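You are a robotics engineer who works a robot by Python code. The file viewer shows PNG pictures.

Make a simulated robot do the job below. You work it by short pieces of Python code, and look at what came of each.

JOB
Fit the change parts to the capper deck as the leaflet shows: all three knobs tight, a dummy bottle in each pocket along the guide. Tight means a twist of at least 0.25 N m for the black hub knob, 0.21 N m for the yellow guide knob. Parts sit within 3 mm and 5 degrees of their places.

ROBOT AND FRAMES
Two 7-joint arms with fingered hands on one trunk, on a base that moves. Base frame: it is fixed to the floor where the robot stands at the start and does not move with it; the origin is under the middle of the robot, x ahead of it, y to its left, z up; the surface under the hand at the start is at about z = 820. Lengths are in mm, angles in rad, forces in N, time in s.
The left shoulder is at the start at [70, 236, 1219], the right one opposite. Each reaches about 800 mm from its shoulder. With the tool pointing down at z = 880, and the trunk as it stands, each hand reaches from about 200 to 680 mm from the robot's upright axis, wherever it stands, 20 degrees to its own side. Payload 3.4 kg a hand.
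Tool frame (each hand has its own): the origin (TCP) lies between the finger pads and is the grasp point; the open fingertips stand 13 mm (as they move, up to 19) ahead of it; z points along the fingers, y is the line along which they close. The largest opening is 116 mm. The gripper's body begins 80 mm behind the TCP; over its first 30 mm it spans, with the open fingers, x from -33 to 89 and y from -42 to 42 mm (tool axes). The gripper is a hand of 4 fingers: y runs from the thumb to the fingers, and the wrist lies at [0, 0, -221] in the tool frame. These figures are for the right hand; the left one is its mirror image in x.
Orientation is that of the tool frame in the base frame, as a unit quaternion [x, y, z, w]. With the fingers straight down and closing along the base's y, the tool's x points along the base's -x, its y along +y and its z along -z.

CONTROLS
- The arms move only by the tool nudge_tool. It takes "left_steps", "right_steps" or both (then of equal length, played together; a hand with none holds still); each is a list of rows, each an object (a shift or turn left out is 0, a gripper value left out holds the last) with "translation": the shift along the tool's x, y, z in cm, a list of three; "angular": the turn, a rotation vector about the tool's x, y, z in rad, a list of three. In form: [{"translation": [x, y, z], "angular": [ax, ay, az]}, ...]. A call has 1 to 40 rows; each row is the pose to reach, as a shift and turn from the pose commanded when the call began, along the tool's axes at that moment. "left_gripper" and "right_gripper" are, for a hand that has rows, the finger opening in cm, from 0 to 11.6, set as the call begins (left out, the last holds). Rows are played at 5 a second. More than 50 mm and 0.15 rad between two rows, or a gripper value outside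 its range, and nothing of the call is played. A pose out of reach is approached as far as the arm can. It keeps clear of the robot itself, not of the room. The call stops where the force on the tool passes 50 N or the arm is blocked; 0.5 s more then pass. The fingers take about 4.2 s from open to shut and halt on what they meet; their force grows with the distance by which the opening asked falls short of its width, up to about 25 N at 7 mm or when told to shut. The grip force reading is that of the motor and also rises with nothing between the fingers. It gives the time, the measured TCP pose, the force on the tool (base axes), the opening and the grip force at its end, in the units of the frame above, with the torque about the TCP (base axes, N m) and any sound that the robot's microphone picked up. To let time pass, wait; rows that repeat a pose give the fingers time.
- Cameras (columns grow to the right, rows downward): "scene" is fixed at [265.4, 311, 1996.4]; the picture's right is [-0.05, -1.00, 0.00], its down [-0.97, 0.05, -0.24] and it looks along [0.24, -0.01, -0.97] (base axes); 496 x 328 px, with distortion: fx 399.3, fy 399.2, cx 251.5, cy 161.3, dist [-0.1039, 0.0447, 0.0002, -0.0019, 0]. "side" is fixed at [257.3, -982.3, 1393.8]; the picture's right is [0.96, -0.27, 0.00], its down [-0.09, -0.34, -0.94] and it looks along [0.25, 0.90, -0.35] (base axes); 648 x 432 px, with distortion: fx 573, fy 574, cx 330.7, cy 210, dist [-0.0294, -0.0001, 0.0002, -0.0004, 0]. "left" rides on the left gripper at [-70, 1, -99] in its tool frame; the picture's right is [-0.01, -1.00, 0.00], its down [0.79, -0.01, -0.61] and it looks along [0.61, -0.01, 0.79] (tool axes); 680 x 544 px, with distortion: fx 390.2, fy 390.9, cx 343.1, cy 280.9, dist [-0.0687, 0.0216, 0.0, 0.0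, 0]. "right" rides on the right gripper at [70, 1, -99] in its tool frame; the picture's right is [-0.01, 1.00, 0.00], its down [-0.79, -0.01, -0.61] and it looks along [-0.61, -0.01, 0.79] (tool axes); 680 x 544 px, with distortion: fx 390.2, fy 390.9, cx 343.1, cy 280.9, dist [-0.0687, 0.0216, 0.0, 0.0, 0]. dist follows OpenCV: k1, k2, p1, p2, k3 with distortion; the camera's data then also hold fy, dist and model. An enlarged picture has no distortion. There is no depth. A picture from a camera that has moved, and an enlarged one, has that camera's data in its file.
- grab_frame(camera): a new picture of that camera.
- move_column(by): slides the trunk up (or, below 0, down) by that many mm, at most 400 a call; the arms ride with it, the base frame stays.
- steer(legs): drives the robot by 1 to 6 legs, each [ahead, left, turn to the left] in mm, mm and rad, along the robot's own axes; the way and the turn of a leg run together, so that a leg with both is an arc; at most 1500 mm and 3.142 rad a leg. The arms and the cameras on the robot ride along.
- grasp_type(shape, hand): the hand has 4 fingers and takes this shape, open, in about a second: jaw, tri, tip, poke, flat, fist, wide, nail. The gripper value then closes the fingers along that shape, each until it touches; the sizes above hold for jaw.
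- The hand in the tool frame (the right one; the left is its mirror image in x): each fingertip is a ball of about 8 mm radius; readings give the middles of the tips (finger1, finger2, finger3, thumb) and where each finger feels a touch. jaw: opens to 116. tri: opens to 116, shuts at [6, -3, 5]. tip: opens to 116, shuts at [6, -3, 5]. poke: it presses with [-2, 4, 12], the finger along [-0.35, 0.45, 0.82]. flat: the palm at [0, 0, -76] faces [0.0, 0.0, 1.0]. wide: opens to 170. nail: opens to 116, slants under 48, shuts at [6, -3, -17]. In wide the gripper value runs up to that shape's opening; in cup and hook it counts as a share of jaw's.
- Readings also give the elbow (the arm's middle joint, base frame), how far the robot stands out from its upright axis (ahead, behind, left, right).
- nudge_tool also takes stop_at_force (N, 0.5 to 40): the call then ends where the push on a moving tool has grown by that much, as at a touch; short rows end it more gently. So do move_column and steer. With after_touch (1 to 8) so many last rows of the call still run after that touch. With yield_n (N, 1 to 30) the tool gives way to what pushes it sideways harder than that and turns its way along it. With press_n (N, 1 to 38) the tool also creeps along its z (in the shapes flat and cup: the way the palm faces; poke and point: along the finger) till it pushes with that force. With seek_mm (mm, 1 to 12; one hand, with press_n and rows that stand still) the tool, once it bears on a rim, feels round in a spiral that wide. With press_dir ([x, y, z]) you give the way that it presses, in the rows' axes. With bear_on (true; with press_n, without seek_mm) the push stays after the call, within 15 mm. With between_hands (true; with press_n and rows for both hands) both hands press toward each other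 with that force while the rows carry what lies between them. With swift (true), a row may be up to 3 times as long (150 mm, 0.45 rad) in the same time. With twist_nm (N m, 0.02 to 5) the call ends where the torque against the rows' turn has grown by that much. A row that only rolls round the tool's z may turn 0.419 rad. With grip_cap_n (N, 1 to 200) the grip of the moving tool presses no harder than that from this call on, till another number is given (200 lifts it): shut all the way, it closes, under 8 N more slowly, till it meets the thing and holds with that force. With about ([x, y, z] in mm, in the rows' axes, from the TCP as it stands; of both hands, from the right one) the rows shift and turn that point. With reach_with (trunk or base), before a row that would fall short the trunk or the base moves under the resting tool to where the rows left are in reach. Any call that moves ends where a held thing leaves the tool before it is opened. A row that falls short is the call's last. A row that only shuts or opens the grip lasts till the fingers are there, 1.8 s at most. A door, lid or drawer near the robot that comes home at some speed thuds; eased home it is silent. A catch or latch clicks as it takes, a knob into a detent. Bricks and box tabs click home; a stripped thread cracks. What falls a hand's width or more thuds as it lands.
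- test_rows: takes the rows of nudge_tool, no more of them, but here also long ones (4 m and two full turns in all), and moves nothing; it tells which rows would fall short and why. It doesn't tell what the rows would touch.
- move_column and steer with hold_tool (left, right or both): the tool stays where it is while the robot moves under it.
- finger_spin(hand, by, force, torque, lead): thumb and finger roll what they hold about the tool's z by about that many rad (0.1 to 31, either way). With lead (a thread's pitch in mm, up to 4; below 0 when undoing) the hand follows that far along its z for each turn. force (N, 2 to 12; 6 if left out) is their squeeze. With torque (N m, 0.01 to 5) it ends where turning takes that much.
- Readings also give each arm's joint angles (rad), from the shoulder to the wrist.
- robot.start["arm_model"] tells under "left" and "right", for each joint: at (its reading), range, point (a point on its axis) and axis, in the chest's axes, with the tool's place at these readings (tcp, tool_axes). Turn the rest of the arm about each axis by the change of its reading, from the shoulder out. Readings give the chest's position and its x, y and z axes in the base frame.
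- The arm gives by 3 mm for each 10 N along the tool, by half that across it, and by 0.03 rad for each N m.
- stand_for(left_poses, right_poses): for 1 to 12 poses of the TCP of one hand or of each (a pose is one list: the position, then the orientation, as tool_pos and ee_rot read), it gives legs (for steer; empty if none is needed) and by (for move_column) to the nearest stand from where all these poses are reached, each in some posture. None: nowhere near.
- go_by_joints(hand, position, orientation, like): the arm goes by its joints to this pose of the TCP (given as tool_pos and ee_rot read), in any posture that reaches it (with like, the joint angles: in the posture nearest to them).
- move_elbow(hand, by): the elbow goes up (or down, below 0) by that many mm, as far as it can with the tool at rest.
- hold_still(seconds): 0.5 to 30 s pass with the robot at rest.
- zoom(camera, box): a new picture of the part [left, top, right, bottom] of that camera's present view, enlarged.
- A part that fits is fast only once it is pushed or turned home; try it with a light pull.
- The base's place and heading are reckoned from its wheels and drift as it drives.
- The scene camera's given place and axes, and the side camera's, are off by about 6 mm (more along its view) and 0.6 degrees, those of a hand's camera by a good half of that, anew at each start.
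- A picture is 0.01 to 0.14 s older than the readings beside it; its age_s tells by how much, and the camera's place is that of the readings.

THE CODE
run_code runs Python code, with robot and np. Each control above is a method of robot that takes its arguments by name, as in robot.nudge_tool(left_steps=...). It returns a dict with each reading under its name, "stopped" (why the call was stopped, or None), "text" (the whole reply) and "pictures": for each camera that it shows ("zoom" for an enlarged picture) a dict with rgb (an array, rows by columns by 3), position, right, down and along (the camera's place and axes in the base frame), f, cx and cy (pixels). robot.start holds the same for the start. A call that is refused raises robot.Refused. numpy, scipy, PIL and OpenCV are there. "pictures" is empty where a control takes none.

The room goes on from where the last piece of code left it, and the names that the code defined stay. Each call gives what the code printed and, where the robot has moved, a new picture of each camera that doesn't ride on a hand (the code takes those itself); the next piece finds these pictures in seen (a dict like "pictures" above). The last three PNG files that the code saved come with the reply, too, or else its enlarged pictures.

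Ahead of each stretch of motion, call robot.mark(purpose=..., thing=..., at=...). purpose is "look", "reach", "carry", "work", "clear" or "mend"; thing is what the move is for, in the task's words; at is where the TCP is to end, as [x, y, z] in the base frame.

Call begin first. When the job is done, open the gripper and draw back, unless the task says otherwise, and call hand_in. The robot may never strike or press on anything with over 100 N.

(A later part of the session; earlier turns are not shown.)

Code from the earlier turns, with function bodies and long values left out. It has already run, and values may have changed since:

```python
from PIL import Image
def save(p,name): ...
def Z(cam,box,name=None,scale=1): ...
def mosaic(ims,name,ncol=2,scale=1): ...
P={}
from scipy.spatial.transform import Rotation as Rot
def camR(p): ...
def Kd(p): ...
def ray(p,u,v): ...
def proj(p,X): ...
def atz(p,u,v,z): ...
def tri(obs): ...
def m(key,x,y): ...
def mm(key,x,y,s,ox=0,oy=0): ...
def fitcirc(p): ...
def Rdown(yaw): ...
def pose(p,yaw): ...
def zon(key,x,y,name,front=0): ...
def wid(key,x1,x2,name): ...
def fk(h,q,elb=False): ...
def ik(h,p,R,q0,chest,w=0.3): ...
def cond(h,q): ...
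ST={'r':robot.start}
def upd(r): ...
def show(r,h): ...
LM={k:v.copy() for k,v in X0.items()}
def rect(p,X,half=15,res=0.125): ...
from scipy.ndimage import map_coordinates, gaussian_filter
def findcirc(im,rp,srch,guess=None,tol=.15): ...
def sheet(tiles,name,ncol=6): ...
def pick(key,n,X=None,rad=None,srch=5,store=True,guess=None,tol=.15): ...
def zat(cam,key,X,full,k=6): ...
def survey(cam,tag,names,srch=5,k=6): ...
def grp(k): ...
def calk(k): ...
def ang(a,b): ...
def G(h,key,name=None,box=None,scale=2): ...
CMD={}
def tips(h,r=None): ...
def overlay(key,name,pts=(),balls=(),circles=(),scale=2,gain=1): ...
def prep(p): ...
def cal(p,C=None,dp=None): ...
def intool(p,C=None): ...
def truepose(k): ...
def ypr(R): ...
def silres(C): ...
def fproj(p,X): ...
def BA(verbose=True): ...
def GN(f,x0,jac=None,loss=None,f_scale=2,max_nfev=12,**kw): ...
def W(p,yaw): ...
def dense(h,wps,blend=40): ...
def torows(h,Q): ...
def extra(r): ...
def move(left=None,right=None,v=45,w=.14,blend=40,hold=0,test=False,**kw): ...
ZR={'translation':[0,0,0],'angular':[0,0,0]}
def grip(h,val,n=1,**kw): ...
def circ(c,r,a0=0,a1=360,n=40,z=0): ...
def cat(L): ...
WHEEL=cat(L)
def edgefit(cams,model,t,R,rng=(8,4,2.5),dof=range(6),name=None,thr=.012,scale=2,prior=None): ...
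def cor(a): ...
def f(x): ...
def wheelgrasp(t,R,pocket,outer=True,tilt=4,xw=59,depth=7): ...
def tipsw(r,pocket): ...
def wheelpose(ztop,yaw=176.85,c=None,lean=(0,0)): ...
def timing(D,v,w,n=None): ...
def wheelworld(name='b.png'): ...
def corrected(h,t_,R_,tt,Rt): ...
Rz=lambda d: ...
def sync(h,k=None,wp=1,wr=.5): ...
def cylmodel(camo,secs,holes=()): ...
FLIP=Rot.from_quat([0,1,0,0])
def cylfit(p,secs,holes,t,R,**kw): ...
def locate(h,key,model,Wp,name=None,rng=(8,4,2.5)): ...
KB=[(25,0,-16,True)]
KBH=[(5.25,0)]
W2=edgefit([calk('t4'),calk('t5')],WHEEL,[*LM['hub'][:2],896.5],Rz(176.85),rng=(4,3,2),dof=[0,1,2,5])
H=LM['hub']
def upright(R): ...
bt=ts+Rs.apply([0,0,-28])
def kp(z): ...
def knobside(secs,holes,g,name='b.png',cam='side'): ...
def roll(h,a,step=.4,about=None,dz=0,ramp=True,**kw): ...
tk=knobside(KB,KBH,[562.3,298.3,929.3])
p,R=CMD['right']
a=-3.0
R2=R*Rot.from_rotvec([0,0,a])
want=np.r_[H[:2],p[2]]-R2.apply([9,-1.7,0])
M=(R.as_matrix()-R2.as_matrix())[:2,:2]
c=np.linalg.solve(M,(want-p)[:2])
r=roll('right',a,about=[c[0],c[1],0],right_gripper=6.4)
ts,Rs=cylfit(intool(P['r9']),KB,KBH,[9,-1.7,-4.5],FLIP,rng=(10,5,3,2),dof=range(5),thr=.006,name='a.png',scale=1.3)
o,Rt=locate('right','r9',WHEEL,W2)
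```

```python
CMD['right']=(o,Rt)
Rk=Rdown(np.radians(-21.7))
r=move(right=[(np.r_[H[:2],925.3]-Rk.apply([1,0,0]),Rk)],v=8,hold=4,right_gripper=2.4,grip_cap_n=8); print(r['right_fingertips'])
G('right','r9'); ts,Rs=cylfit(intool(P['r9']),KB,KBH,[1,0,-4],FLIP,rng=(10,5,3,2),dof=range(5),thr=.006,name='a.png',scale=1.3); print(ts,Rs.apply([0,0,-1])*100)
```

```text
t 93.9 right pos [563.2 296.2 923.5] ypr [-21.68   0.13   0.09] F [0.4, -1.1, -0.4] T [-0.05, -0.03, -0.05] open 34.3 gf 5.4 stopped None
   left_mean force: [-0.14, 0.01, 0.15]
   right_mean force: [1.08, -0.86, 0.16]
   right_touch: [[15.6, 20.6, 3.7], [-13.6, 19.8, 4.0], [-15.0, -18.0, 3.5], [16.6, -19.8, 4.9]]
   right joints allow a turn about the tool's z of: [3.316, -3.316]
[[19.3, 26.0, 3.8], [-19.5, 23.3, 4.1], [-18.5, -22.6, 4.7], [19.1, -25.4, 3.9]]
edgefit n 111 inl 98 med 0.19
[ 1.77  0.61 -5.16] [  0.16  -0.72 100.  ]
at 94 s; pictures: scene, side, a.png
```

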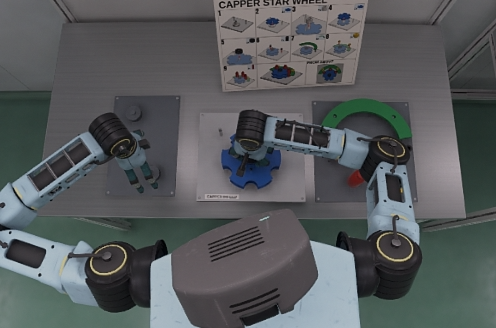

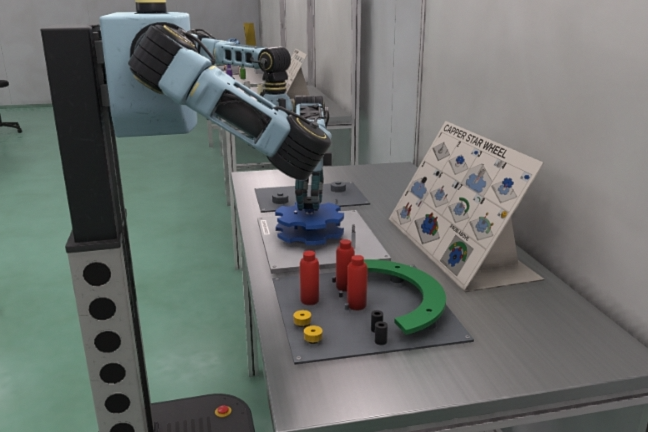

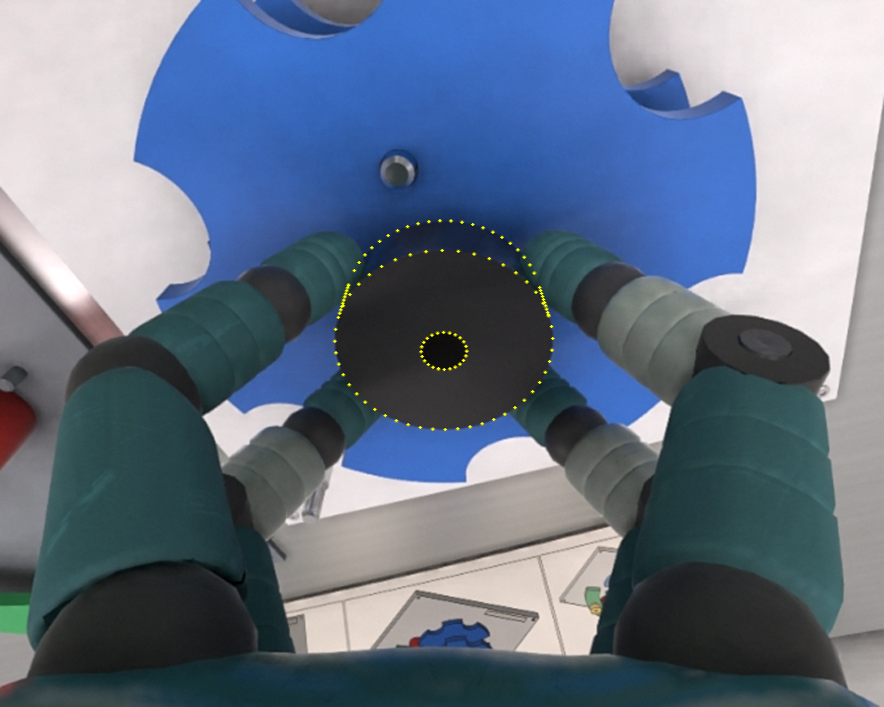

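```python
def roll(h,a,step=.4,about=None,dz=0,ramp=True,pre=0,hold=0,quiet=False,**kw):
    n=1; prof=(lambda n:np.array([min(1,(i+1)/2,(n-i)/2) for i in range(n)])) if ramp else (lambda n:np.ones(n))
    while prof(n).sum()*step<abs(a): n+=1
    u=np.cumsum(prof(n)); u/=u[-1]
    rows=[ZR]*pre+[{'translation':[0,0,float(dz*x/10)],'angular':[0,0,float(a*x)]} for x in u]; rows+=[rows[-1]]*hold
    if about is not None: kw['about']=[float(x) for x in about]
    y0=ypr(Rot.from_quat(ST['r'][h+'_ee_rot']))[0]
    r=upd(robot.nudge_tool(**{h+'_steps':rows},**kw)); show(r,h)
    if not quiet or r['stopped'] or 'sound' in r['text']: extra(r)
    if r['stopped']:
        b=np.sign(a)*((np.sign(a)*np.radians(y0-ypr(Rot.from_quat(r[h+'_ee_rot']))[0])+.05)%(2*np.pi)-.05); dz*=b/a; a=b; print('turned',a)
    p,R=CMD[h]; c=np.zeros(3) if about is None else np.array(about,float); R2=R*Rot.from_rotvec([0,0,a]); CMD[h]=(p+R.apply(c+[0,0,dz])-R2.apply(c),R2)
    if 'press_n' in kw: CMD[h][0][2]=r[h+'_tool_pos'][2]
    return r
def inhand(secs,holes,g,name=None,dof=range(3),R=FLIP):
    G('right','rz',box=[190,120,490,360]); t,Q=cylfit(intool(P['rz']),secs,holes,g,R,rng=(16,8,4,3),dof=dof,thr=.005,name=name,scale=1.2); print('in hand',t,Q.apply([0,0,-1])*100); return t,Q
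def back(a,tnow,opening,want=(0.2,0.1),dz=0):
    R2=Rot.from_rotvec([0,0,a]).as_matrix()[:2,:2]; c=np.linalg.solve(np.eye(2)-R2,np.array(tnow[:2])-R2@np.array(want))
    return roll('right',a,about=[c[0],c[1],0],pre=1,right_gripper=opening,dz=dz,quiet=True)
k15=1.5/2/np.pi
r=roll('right',2.3,about=[1.5,.5,0],dz=2.3*k15,twist_nm=.25,quiet=True)
ts,_=inhand(KB,KBH,ts)
r=back(-4.9,ts,4.6,dz=-.8); print(r['right_joint angles'],r['right_elbow'])
ts,_=inhand(KB,KBH,[0,0,-4.4]); tk=knobside(KB,KBH,[562.3,298.3,928.7],name=None)
r=roll('right',4.9,about=[ts[0]-.2,ts[1],0],dz=4.9*k15,pre=1,right_gripper=2.4,twist_nm=.25,quiet=True); print(r['right_joint angles'],r['right_elbow'])
ts,_=inhand(KB,KBH,ts,'a.png'); tk=knobside(KB,KBH,[562.3,298.3,tk[2]-1.17])
```

```text
t 95.9 right pos [560.9 297.9 923.8] ypr [-153.65   -0.22   -0.05] F [1.8, -0.2, 0.2] T [-0.03, -0.02, 0.08] open 33.4 gf 5.5 stopped None
edgefit n 106 inl 85 med 0.35
in hand [ 1.81  0.95 -5.16] [  0.   0. 100.]
t 100.1 right pos [560.8 299.7 926.4] ypr [127.13   0.26   0.26] F [0.2, -0.7, -0.5] T [-0.02, 0.0, 0.02] open 46.0 gf 0.0 stopped None
[1.26, 0.349, -1.688, 1.794, 1.232, -1.428, -2.309] [504.9, 2.3, 1203.7]
edgefit n 110 inl 100 med 0.35
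in hand [ 1.09  0.27 -3.25] [  0.   0. 100.]
edgefit n 95 inl 87 med 0.21
knob top [562.19 298.3  928.7 ]
t 104.3 right pos [561.7 296.7 923.5] ypr [-153.65   -0.28    0.17] F [-1.2, 1.0, -1.0] T [0.03, -0.02, 0.0] open 34.2 gf 5.2 stopped None
[0.637, 0.232, -1.063, 1.792, 0.693, -1.876, 2.272] [422.2, 32.3, 1078.1]
edgefit n 106 inl 83 med 0.45
in hand [ 0.88 -0.15 -3.52] [  0.   0. 100.]
edgefit n 90 inl 68 med 0.27
knob top [562.43 298.3  927.55]
at 104 s; pictures: scene, side, a.png, b.png
```

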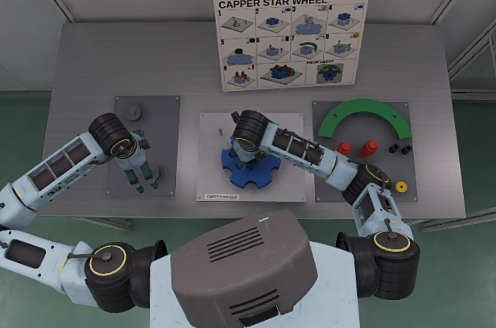

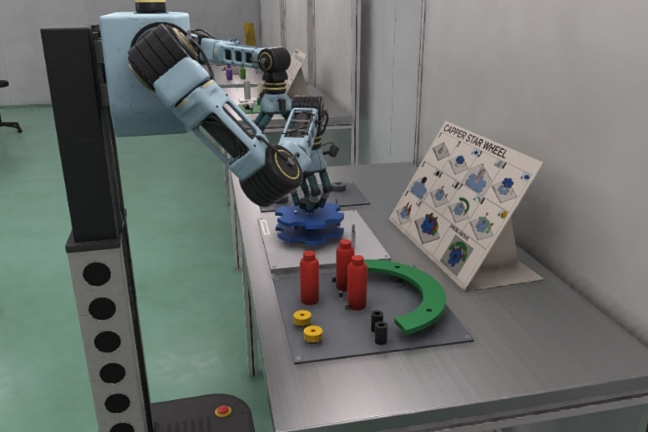

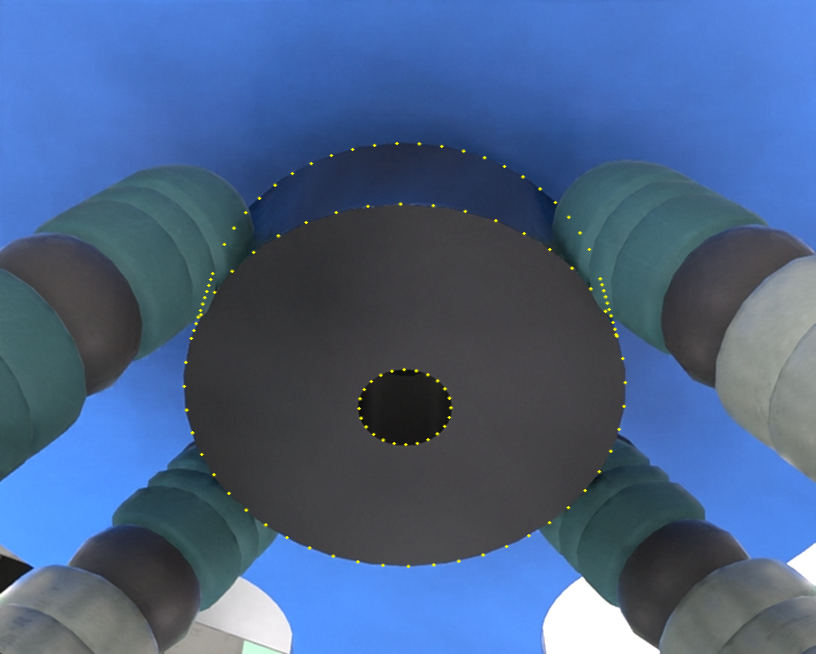

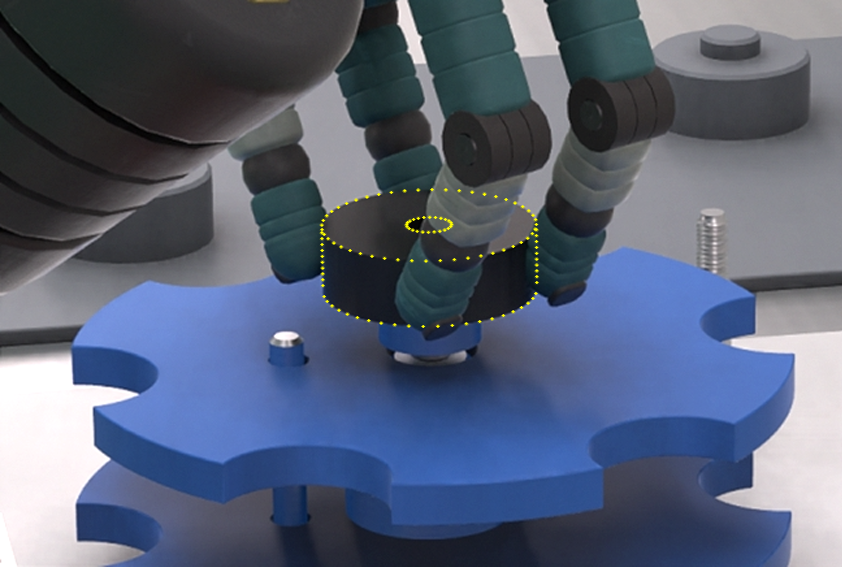

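```python
for i in range(2):
    r=back(-4.9,ts,4.6,want=(.5,0))
    ts,_=inhand(KB,KBH,[0.5,0,-3.4])
    r=roll('right',4.9,about=[ts[0]-.2,ts[1],0],dz=4.9*k15,pre=1,right_gripper=2.4,twist_nm=.25,quiet=True)
    ts,_=inhand(KB,KBH,ts); tk=knobside(KB,KBH,[562.3,298.3,tk[2]-1.17])
    if r['stopped']: break
else:
    r=back(-4.9,ts,4.6,want=(.5,0)); ts,_=inhand(KB,KBH,[0.5,0,-3.4]); tk=knobside(KB,KBH,tk)
```

```text
t 108.5 right pos [562.9 298.3 923.5] ypr [127.18   0.26   0.26] F [0.1, -0.9, -1.0] T [-0.02, 0.01, 0.02] open 45.2 gf 0.0 stopped None
edgefit n 112 inl 94 med 0.41
in hand [ 1.16  0.36 -3.34] [  0.   0. 100.]
t 112.7 right pos [561.2 296.6 922.3] ypr [-153.65    0.11    0.03] F [-0.3, 0.4, 0.8] T [0.02, 0.04, 0.01] open 33.8 gf 5.4 stopped None
edgefit n 105 inl 84 med 0.42
in hand [ 1.17  0.07 -3.72] [  0.   0. 100.]
edgefit n 91 inl 71 med 0.35
knob top [562.41 298.3  926.38]
t 117.0 right pos [563.5 298.  923.6] ypr [127.18  -0.05   0.15] F [1.1, -1.1, -0.6] T [0.0, 0.01, 0.01] open 47.2 gf 0.1 stopped None
edgefit n 112 inl 102 med 0.35
in hand [ 0.41  0.37 -2.87] [  0.   0. 100.]
t 121.4 right pos [561.3 298.1 923.5] ypr [-153.65   -0.03    0.11] F [0.8, 1.2, 2.0] T [0.02, 0.04, 0.04] open 33.3 gf 8.7 stopped None
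edgefit n 104 inl 88 med 0.38
in hand [ 0.39  0.3  -3.43] [  0.   0. 100.]
edgefit n 85 inl 68 med 0.2
knob top [562.42 298.3  925.21]
t 125.6 right pos [561.3 298.4 923.2] ypr [127.02   0.2    0.15] F [-0.3, 0.4, -0.7] T [0.03, 0.03, -0.03] open 47.4 gf 0.0 stopped None
edgefit n 111 inl 94 med 0.32
in hand [ 0.66  0.24 -3.86] [  0.   0. 100.]
edgefit n 103 inl 94 med 0.3
knob top [562.32 298.3  925.24]
at 126 s; pictures: scene, side, b.png
```

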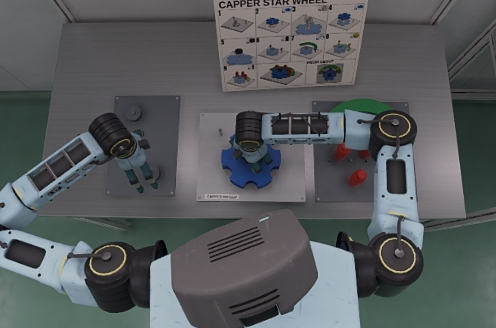

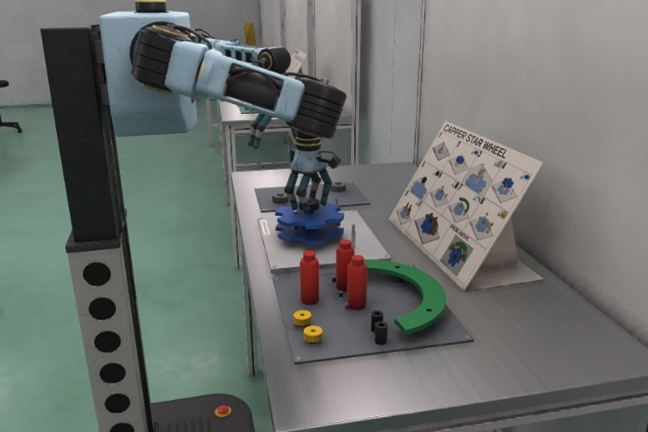

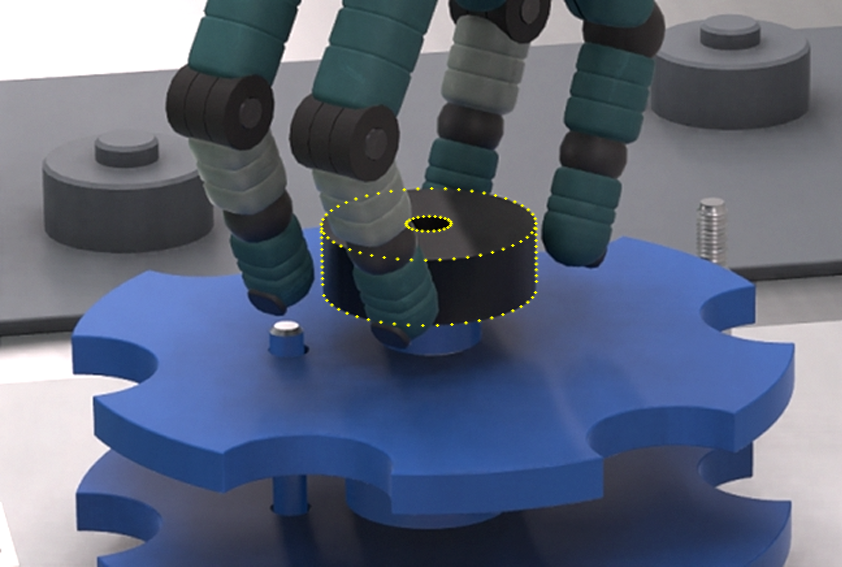

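```python
def rollseq(h,angs,about,lead,pre=0,**kw):
    rows=[ZR]*pre+[{'translation':[0,0,float(a*lead/10)],'angular':[0,0,float(a)]} for a in angs]
    y0=ypr(Rot.from_quat(ST['r'][h+'_ee_rot']))[0]
    r=upd(robot.nudge_tool(**{h+'_steps':rows},about=[float(x) for x in about],**kw)); show(r,h); extra(r); a=angs[-1]
    if r['stopped']: a=(np.radians(y0-ypr(Rot.from_quat(r[h+'_ee_rot']))[0])+.1)%(2*np.pi)-.1; print('turned',a)
    p,R=CMD[h]; c=np.array(about,float); R2=R*Rot.from_rotvec([0,0,a]); CMD[h]=(p+R.apply(c+[0,0,a*lead])-R2.apply(c),R2); return r
angs=np.cumsum([.2,.4,.4,.4,.3,.2,.15]+[.1]*28)
r=rollseq('right',angs,[ts[0]-.2,ts[1],0],k15,pre=1,right_gripper=2.2,grip_cap_n=12,twist_nm=.2)
tk=knobside(KB,KBH,[562.3,298.3,924.5])
```

```text
t 132.3 right pos [561.4 297.3 920.1] ypr [-96.49  -0.09  -0.08] F [0.0, 1.0, -0.1] T [0.01, -0.07, -0.01] open 34.9 gf 12.0 stopped stopped in row 28 (right hand): the torque grew by the amount asked; the commanded pose is now the measured one
   right_touch: [[16.0, 19.0, 3.6], [-15.9, 19.1, 5.1], [-15.9, -18.5, 3.5], [15.3, -18.9, 3.9]]
   right joints allow a turn about the tool's z of: [1.92, -4.538]
   stopped in row 28 (right hand): the torque grew by the amount asked; the commanded pose is now the measured one
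turned 3.9009743669986565
edgefit n 90 inl 80 med 0.3
knob top [562.23 298.3  924.27]
at 132 s; pictures: scene, side, b.png
```

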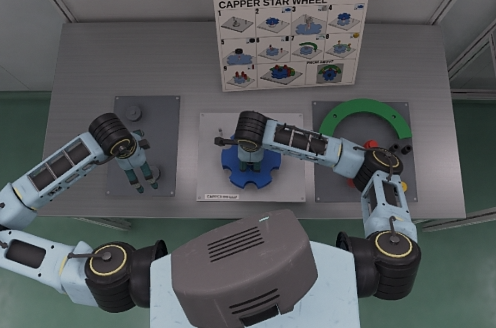

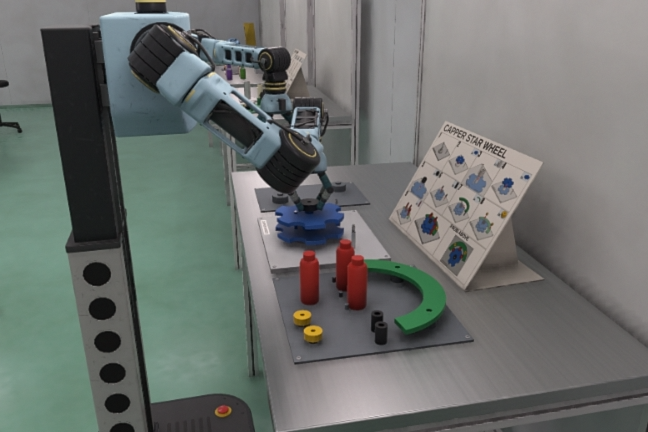

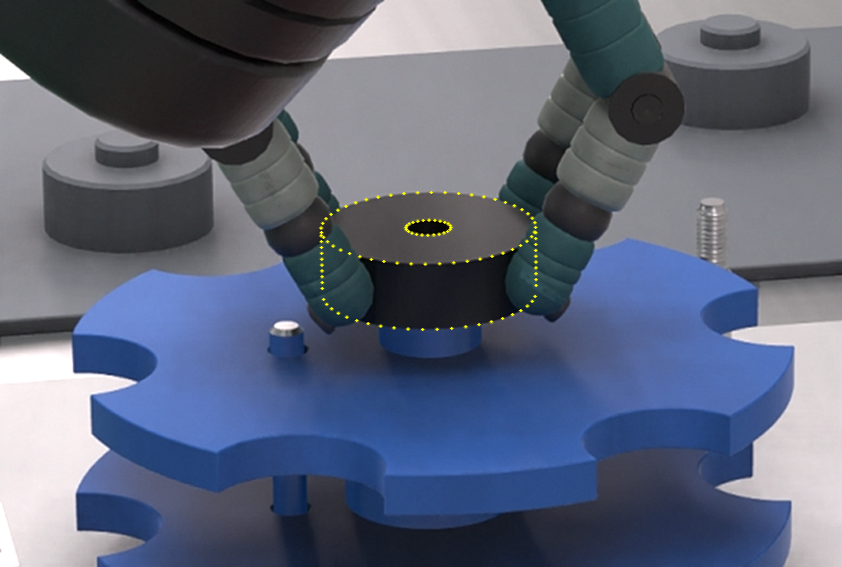

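```python
r=rollseq('right',[.015,.03,.045,.06],[.4,.2,0],0,twist_nm=.45)
```

```text
t 133.5 right pos [561.4 297.3 919.9] ypr [-99.24  -0.25  -0.06] F [-0.6, -0.6, 0.8] T [0.02, -0.05, 0.24] open 34.9 gf 11.9 stopped None
   right_touch: [[16.9, 18.9, 4.0], [-16.2, 17.8, 4.3], [-15.6, -17.9, 3.6], [14.6, -19.1, 3.5]]
   right joints allow a turn about the tool's z of: [1.92, -4.712]
at 134 s; pictures: scene, side
```

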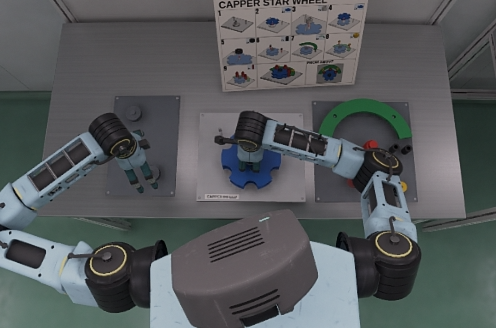

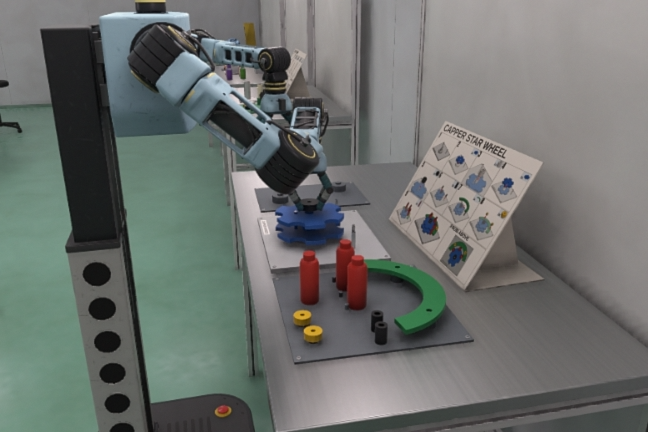

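```python
r=rollseq('right',[.02,.04,.06,.08,.1],[.4,.2,0],0,twist_nm=.25)
```

```text
t 134.9 right pos [561.5 297.3 920. ] ypr [-104.54   -0.32    0.04] F [-0.1, -0.3, -0.3] T [0.0, -0.05, 0.31] open 34.9 gf 12.1 stopped None
   right_touch: [[16.2, 18.6, 4.1], [-16.3, 18.8, 3.4], [-16.2, -18.9, 4.1], [14.8, -18.3, 4.2]]
   right joints allow a turn about the tool's z of: [1.745, -4.712]
at 135 s; pictures: scene, side
```

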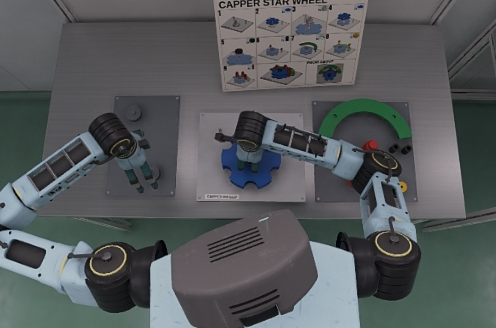

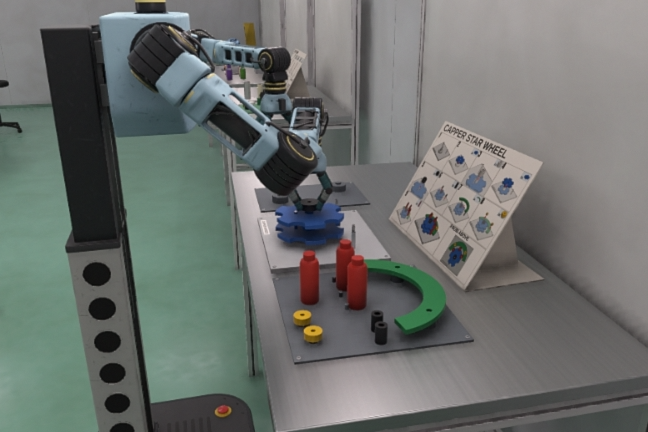

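```python
r=rollseq('right',[.02,.05,.08,.11,.13],[.4,.2,0],0,twist_nm=.2,grip_cap_n=16)
```

```text
t 136.1 right pos [561.4 297.3 919.9] ypr [-112.02   -0.03   -0.16] F [-0.1, 0.9, -0.5] T [-0.02, 0.02, 0.36] open 34.8 gf 16.5 stopped None
   right_touch: [[15.7, 18.9, 3.5], [-16.5, 19.3, 4.0], [-16.1, -18.4, 3.7], [15.8, -18.9, 3.1]]
   right joints allow a turn about the tool's z of: [1.745, -4.887]
at 136 s; pictures: scene, side
```

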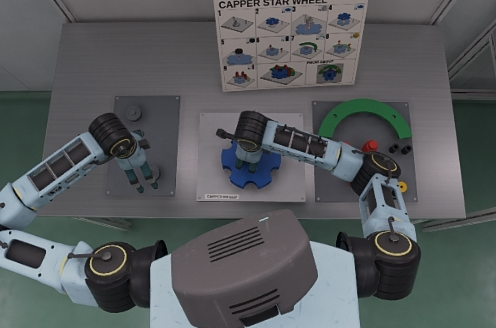

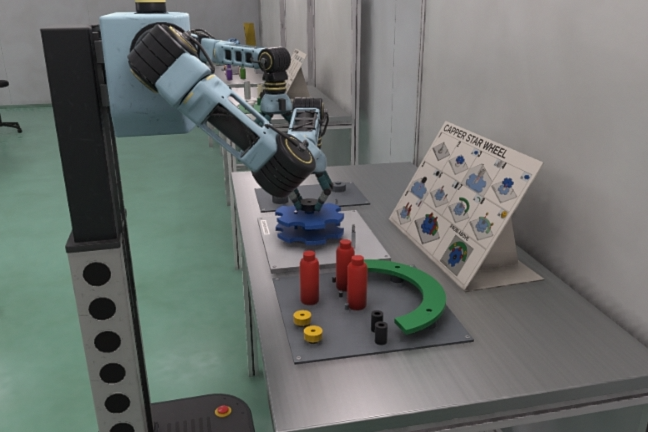

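```python
gC=(LM['gL']+LM['gR'])/2+(LM['hub']-(LM['postL']+LM['postR'])/2)*[1,1,0]; print(gC,{k:LM[k] for k in ['gL','gR','postL','postR','sl1','sl2','b1','b2','b3','y1','y2','deckFL','deckFR']})
for uv in [(170,761),(234,768),(554,770),(617,762),(383,587),(386,646)]:
    X=atz(calk('sR'),*m('sR',*uv)[1:],gC[2]); d=X-gC; print(X,np.hypot(*d[:2]).round(1),(np.degrees(np.arctan2(d[1],d[0]))+3.25).round(1))
Sx=calk('S1'); print('leaflet',[atz(Sx,*u,822) for u in[(222,92),(355,84)]])
im=rect(calk('s3'),np.array([620,-70,856.]),170,.4); Image.fromarray(im).save('a.png')
```

```text
[597.03 -49.52 855.69] {'gL': array([690.32,  36.49, 855.68]), 'gR': array([ 679.7 , -146.11,  855.7 ]), 'postL': array([655.47, 384.21, 893.05]), 'postR': array([644.81, 201.89, 893.  ]), 'sl1': array([ 582.52, -137.39,  859.42]), 'sl2': array([ 576.56, -175.27,  859.49]), 'b1': array([573.61,  31.83, 929.11]), 'b2': array([574.03, -46.42, 929.11]), 'b3': array([490.46,  -3.08, 929.31]), 'y1': array([456.86, -85.12, 847.18]), 'y2': array([ 463.12, -142.09,  847.21]), 'deckFL': array([721.78, 439.87, 833.44]), 'deckFR': array([704.38, 138.43, 832.93])}
[630.47  93.11 855.69] 146.5 80.1
[623.6   52.33 855.69] 105.3 78.6
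[ 611.49 -153.63  855.69] 105.1 -78.8
[ 614.74 -195.04  855.69] 146.6 -79.8
[743.42 -58.92 855.69] 146.7 -0.4
[701.92 -55.83 855.69] 105.1 -0.2
leaflet [array([800.98, 377.79, 822.  ]), array([808.5 , -49.52, 822.  ])]
at 136 s; pictures: a.png
```

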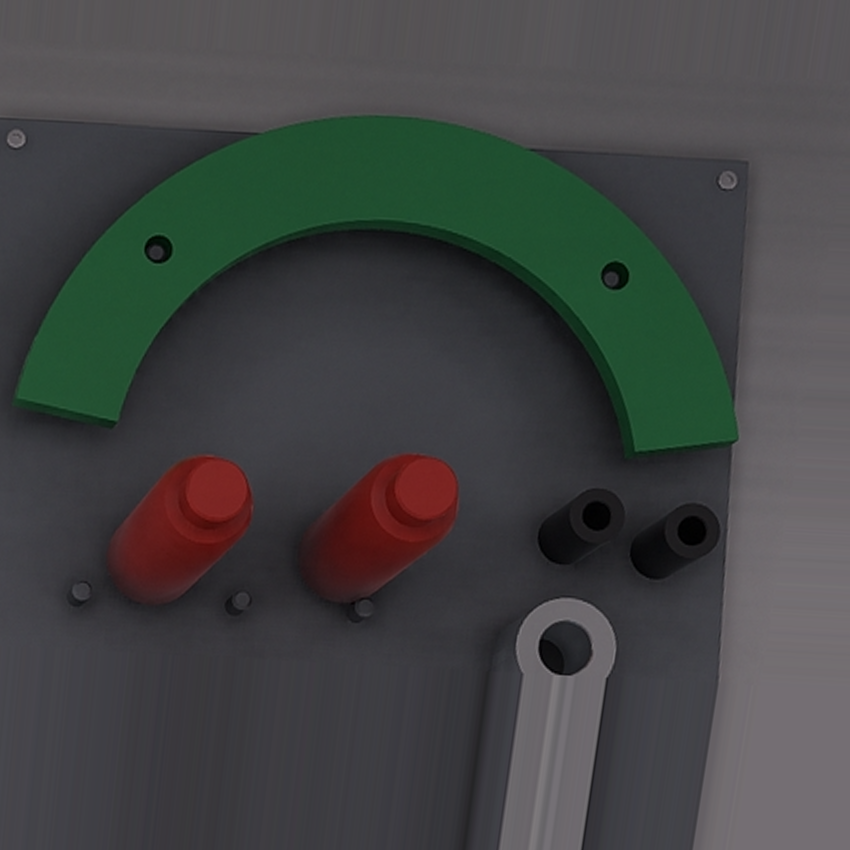

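```python
def move(left=None,right=None,v=45,w=.146,blend=40,hold=0,pre=0,test=False,**kw):
    Ds={h:dense(h,x,blend) for h,x in(('left',left),('right',right)) if x}; n=max(timing(D,v,w) for D in Ds.values())
    a={}
    for h,D in Ds.items():
        rows=torows(h,timing(D,v,w,n)); a[h+'_steps']=[ZR]*pre+rows+[rows[-1]]*hold
    if test: print(n,robot.test_rows(**a)['text']); return
    r=upd(robot.nudge_tool(**a,**kw))
    for h,x in(('left',left),('right',right)):
        if x:
            CMD[h]=x[-1]
            if r['stopped'] or 'press_n' in kw or 'yield_n' in kw:
                p=np.array(r[h+'_tool_pos']); q=x[-1][0].copy(); q[2]=p[2]; R=x[-1][1]
                if np.linalg.norm(p[:2]-q[:2])>3: q=p; R=Rot.from_quat(r[h+'_ee_rot'])
                CMD[h]=(q,R)
            show(r,h)
    extra(r); return r
def PW(c,z,yaw,off=(19,0)):
    R=Rdown(np.radians(yaw)); return (np.r_[c[:2],z]-R.apply([off[0],off[1],0]),R)
def fl(p): return [round(float(x),1) for x in p]
ts,_=inhand(KB,KBH,[.5,0,-4]); Rm=Rdown(np.radians(-112.4)); CMD['right']=(np.r_[H[:2],924.2]-Rm.apply(ts),Rm); p,R=CMD['right']
e=PW(LM['sl2'],880,-125)
robot.mark(purpose='reach',thing='guide sleeve',at=fl(PW(LM['sl2'],852.5,-125)[0]))
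r=move(right=[(np.r_[p[:2],970],R),PW(LM['sl2'],965,-125),e],pre=1,right_gripper=4.4,blend=25)
G('right','r10','a.png',scale=1.2)
SL=[(11,0,-34,True)]; SLH=[]
def zoomtool(X,key='rz',k=2.6):
    full=intool(P['r9']); uv=proj(full,X)[0]; w,h=680/k,544/k; x0=np.clip(uv[0]-w/2,0,680-w); y0=np.clip(uv[1]-h/2,0,544-h); return G('right',key,box=[x0,y0,x0+w,y0+h])
def inhand(secs,holes,g,name=None,dof=range(3),R=FLIP,k=2.6,rng=(18,8,4,3)):
    zoomtool(np.array(g)+[0,0,8],k=k); t,Q=cylfit(intool(P['rz']),secs,holes,g,R,rng=rng,dof=dof,thr=.005,name=name,scale=1.1); print('in hand',t,Q.apply([0,0,-1])*100); return t,Q
def totool(X): return Rot.from_quat(ST['r']['right_ee_rot']).inv().apply(np.array(X)-ST['r']['right_tool_pos'])
ts,_=inhand(SL,SLH,totool([*LM['sl2'][:2],860.1]),'b.png')
```

```text
edgefit n 104 inl 84 med 0.4
in hand [ 0.5   0.11 -4.49] [  0.   0. 100.]
t 141.4 right pos [ 561.4 -190.5  879.4] ypr [-125.64   -0.26   -0.  ] F [0.1, -0.4, 0.8] T [-0.02, 0.0, -0.03] open 44.0 gf 0.0 stopped None
   right joints allow a turn about the tool's z of: [2.269, -3.665]
edgefit n 88 inl 71 med 0.22
in hand [23.13  4.2  19.38] [  0.   0. 100.]
at 141 s; pictures: scene, side, a.png, b.png
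```

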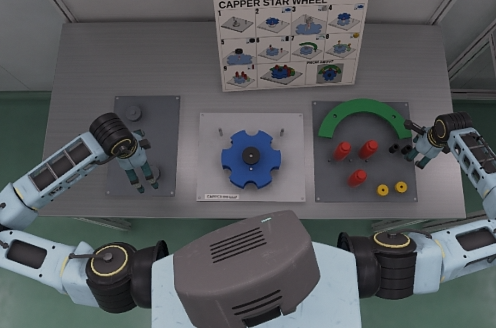

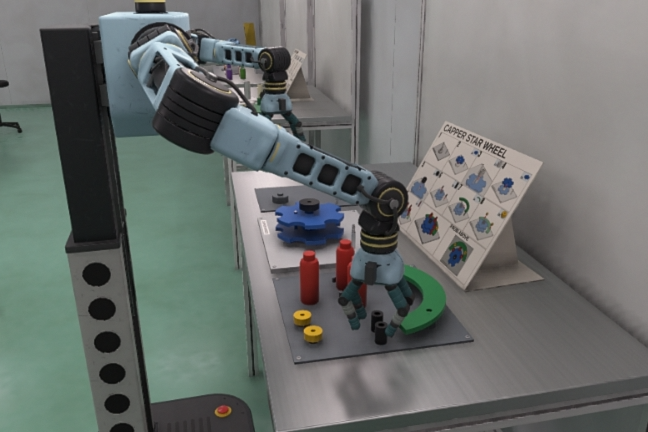

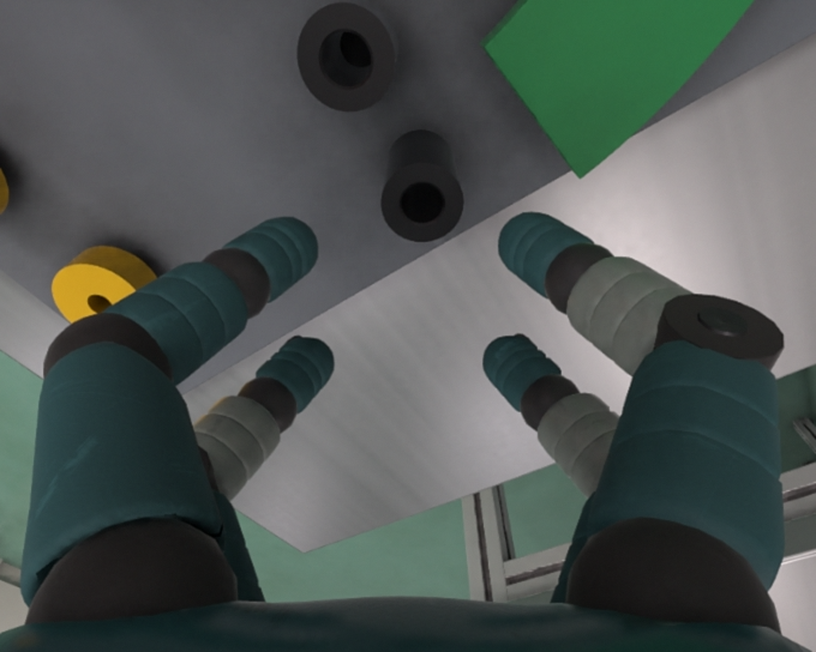

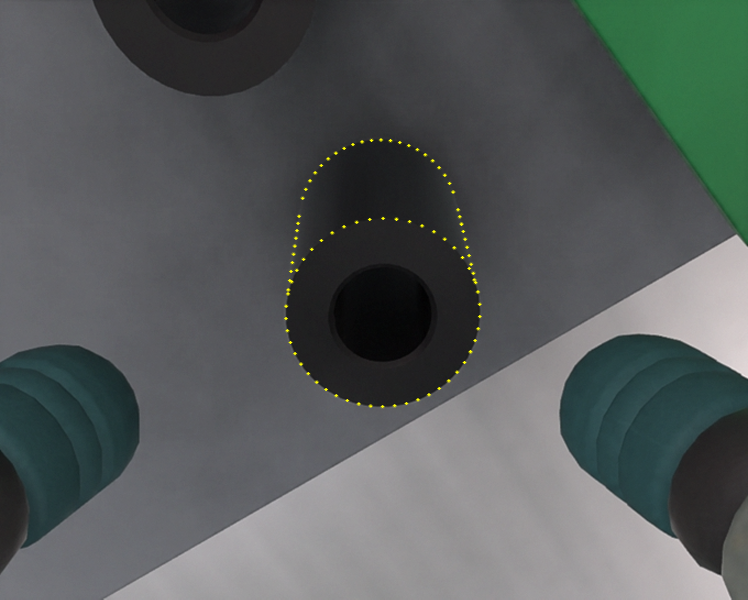

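```python
def setby(X,t,wr=.7):
    R=Rot.from_quat(ST['r']['right_ee_rot']); prep(P['rz']); R=P['rz']['_T'][1]; Rc=CMD['right'][1]; R=Rot.from_rotvec(wr*(R*Rc.inv()).as_rotvec())*Rc
    CMD['right']=(np.array(X,float)-R.apply(t),R)
setby([*LM['sl2'][:2],860.1],ts,.9)
r=move(right=[PW(LM['sl2'],873,-125),PW(LM['sl2'],852.5,-125)],v=12,right_gripper=3.2,blend=4)
ts,_=inhand(SL,SLH,[19,0,-7.5])
r=grip('right',1.0,n=2,grip_cap_n=10)
ts,Rs=inhand(SL,SLH,ts,'b.png',dof=range(5))
```

```text
t 142.8 right pos [ 565.8 -189.7  853.8] ypr [-125.08    0.      0.  ] F [0.7, 0.9, 0.0] T [0.04, 0.01, 0.01] open 29.7 gf 0.0 stopped None
   right joints allow a turn about the tool's z of: [2.269, -3.665]
edgefit n 87 inl 74 med 0.19
in hand [17.41 -1.21 -5.74] [  0.   0. 100.]
t 143.9 right pos [ 565.9 -189.6  853.7] ypr [-124.97    0.05    0.15] F [-0.1, -0.5, 0.2] T [-0.01, -0.01, -0.03] open 16.3 gf 8.8 stopped None
[[18.5, 17.7, 4.5], [-19.1, 6.2, 1.1], [-18.9, -7.5, 1.4], [19.2, -14.4, 4.3]]
   left_mean force: [0.06, 0.19, -0.02]
   right_mean force: [-0.05, 0.31, 0.13]
   right_touch: [[17.2, 10.7, 4.4], -, -, [18.4, -9.9, 4.1]]
   right joints allow a turn about the tool's z of: [2.269, -3.665]
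edgefit n 67 inl 45 med 0.32
in hand [18.56  0.21 -9.12] [-3.41 -0.32 99.94]
at 144 s; pictures: scene, side, b.png
```

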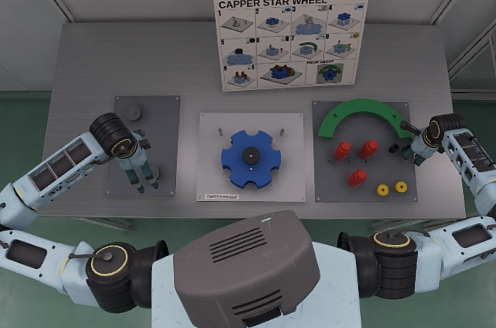

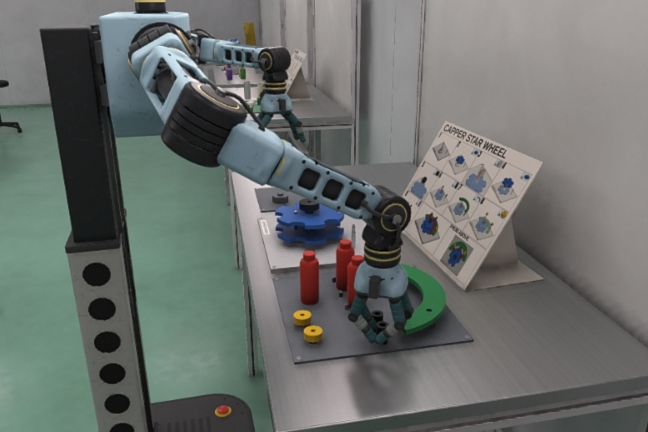

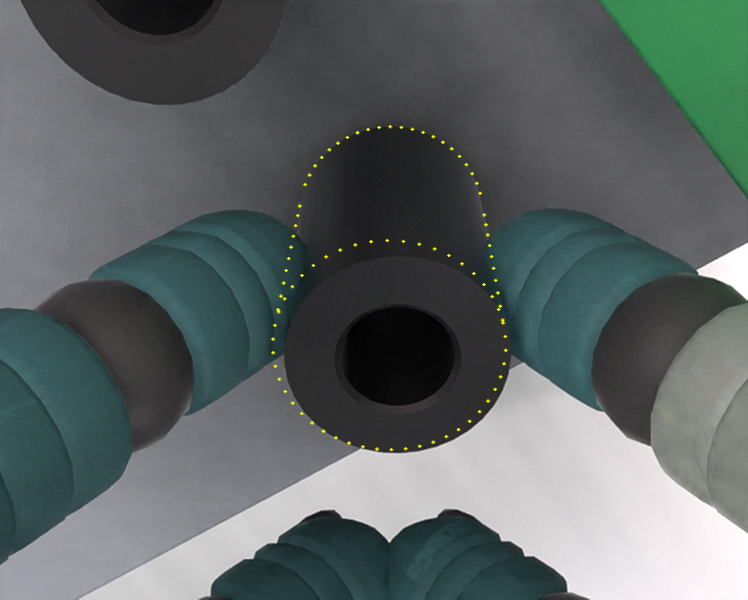

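```python
SLH=[(5.5,-1)]
ts,Rs=inhand(SL,SLH,[17.2,1.0,-5.8],None,dof=range(5),rng=(7,4,3))
p,R=CMD['right']; Q=LM['postR']; bt=ts+Rs.apply([0,0,-34])
robot.mark(purpose='carry',thing='guide sleeve',at=fl(PW(Q,861,-65,bt)[0]))
r=move(right=[(np.r_[p[:2],985],R),PW(Q,968,-65,bt),PW(Q,893+4+bt[2],-65,bt)],v=38,blend=25)
ts,Rs=inhand(SL,SLH,ts,'b.png',dof=range(5),R=Rs,rng=(7,4,3))
G('right','r11','a.png',scale=1.2); full=G('side','t0'); zat('side','t4',Q,full,8); overlay('t4','c.png',scale=1.3,gain=1.3);
```

```text
edgefit n 94 inl 37 med 1.21
in hand [16.34  1.3  -4.94] [-0.49 -3.88 99.92]
t 148.8 right pos [654.5 188.8 931. ] ypr [-64.68   0.22   0.13] F [-0.2, 0.0, -0.6] T [-0.03, 0.0, 0.01] open 14.9 gf 10.1 stopped None
   right_touch: [[17.5, 11.0, 4.2], -, -, [17.1, -10.2, 3.7]]
   right joints allow a turn about the tool's z of: [2.967, -3.665]
edgefit n 88 inl 50 med 0.56
in hand [17.38  1.05 -6.2 ] [-5.6  -2.47 99.81]
at 149 s; pictures: scene, side, b.png, a.png, c.png
```

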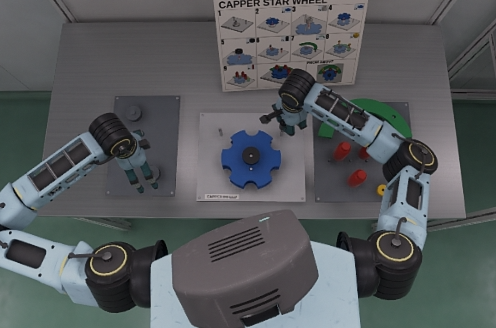

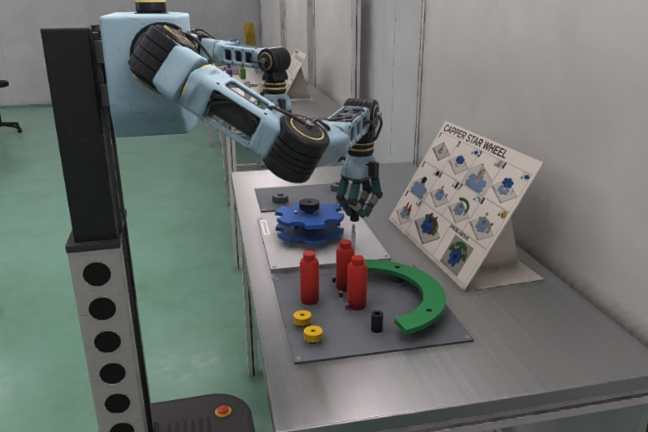

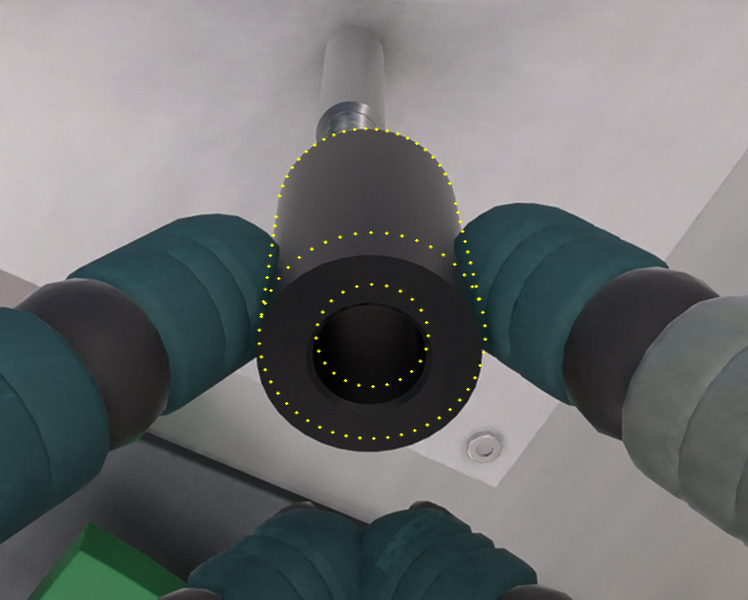

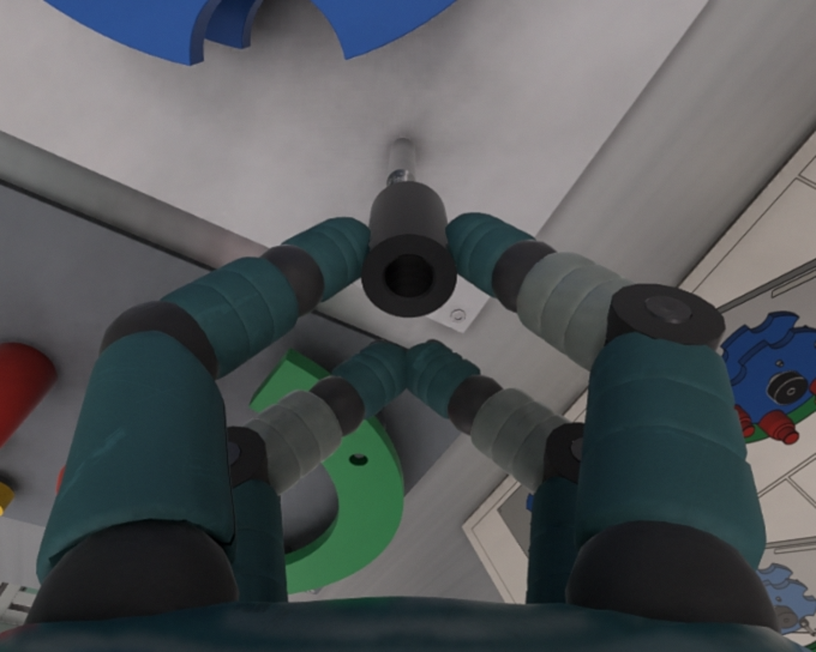

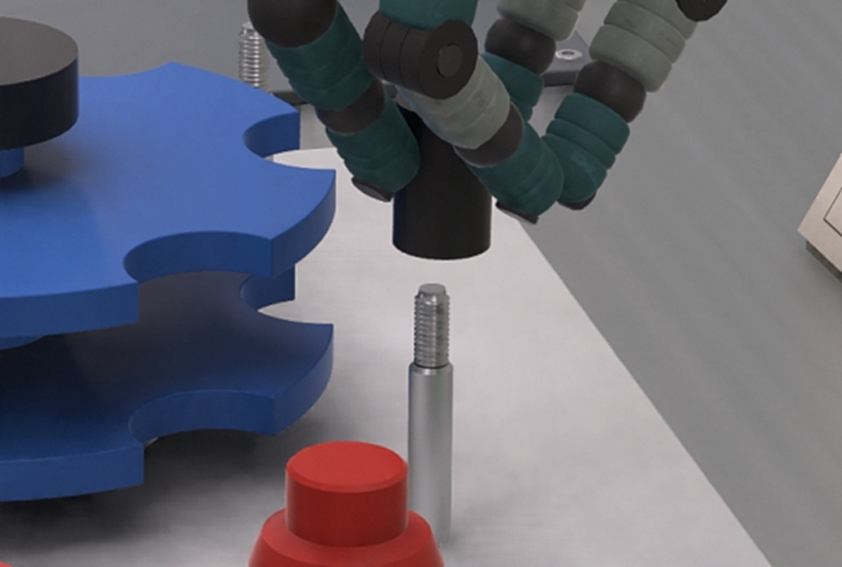

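```python
import io,contextlib
def score(cams,models,t,R):
    s=0
    for p,(Xm,Tm) in zip(cams,models):
        f=p.get('_f')
        if f is None: f=p['_f']=gaussian_filter(np.log(p['rgb'].astype(float)+25),(1.2,1.2,0))
        X=R.apply(Xm)+t; uv=proj(p,X); d=proj(p,X+R.apply(Tm)*.05)-uv; d/=np.linalg.norm(d,axis=1)[:,None]; nn=np.c_[-d[:,1],d[:,0]]
        sm=lambda o:np.stack([map_coordinates(f[...,k],[uv[:,1]+o*nn[:,1],uv[:,0]+o*nn[:,0]],order=1,mode='nearest') for k in range(3)],-1)
        s+=np.minimum(np.sqrt(np.linalg.norm(sm(1.2)-sm(-1.2),axis=1)),.5).sum()
    return s
def inhand(secs,holes,g,name=None,dof=range(3),R=FLIP,k=2.6,rng=(12,6,3),multi=0,piv=10):
    zoomtool(np.array(g)+[0,0,8],k=k); p=intool(P['rz']); g=np.array(g,float); best=None; rs=np.random.RandomState(0)
    for i in range(multi+1):
        Q=Rot.from_rotvec(rs.randn(3)*[.04,.07,0]*(i>0)*(len(dof)>3)); g2=g+[0,0,piv]+Q.apply([0,0,-piv])+rs.randn(3)*[1,.8,.6]*(i>0)
        with contextlib.redirect_stdout(io.StringIO()): t,Q=cylfit(p,secs,holes,g2,Q*R,rng=rng,dof=dof,thr=.005)
        s=score([p],[cylmodel(Q.inv().apply(p['position']-t),secs,holes)],t,Q)
        if best is None or s>best[0]: best=(s,t,Q)
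    t,Q=cylfit(p,secs,holes,best[1],best[2],rng=(3,2),dof=dof,thr=.005,name=name,scale=1.1); print('in hand',t,Q.apply([0,0,-1])*100); return t,Q
ts,Rs=inhand(SL,SLH,[16,1,-6],'b.png',dof=range(5),multi=16)
T=survey('left','l15',['postL','postR','deckFL','deckFR','deckNL','pin'],3,k=5)+survey('right','r11',['deckFR','gR'],4,k=4); sheet(T,'a.png',8); BA(['postR','postL'])
o,Rt=truepose('r11_gR'); print(o,ypr(Rt),CMD['right'][0]); print('top',o+Rt.apply(ts),'bottom',o+Rt.apply(ts+Rs.apply([0,0,-34])),(Rt*Rs).apply([0,0,100]))
zat('left','l15_s',LM['postR']+[0,0,10],P['l15'],6)
def drawcyl(key,secs,t,R):
    p=calk(key); M=cylmodel(R.inv().apply(p['position']-t),secs)[0]; return overlay(key,None,pts=R.apply(M[::2])+t,scale=1.3,gain=1.3)
a=drawcyl('t4',SL,o+Rt.apply(ts),Rt*Rs); b=drawcyl('l15_s',SL,o+Rt.apply(ts),Rt*Rs); Image.fromarray(np.hstack([a,b[:a.shape[0]]])).save('c.png')
```

```text
edgefit n 96 inl 84 med 0.16
in hand [15.7   0.74 -6.81] [ 0.28 -1.37 99.99]
rms 0.61 [('r0b', 'b3', 2.6), ('D1_b3', 'b3', 1.7), ('s1', 'postR', 1.6)]
left [ 1.23  1.31 -1.57] [-3.35 -2.73 -0.12] sd [0.34 0.41 0.65]
right [ 2.17  0.23 -0.96] [ 1.75 -0.96  2.18] sd [0.33 0.42 0.66]
postL [655.65 384.21 893.06] [0.35 0.35 0.72]
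postR [645.04 201.84 893.14] [0.39 0.37 0.73]
[653.75 188.98 930.83] [-64.59   0.17   0.15] [651.66 187.24 926.03]
top [647.67 203.46 937.69] bottom [647.24 203.47 903.69] [ 1.26 -0.05 99.99]
at 149 s; pictures: b.png, a.png, c.png
```

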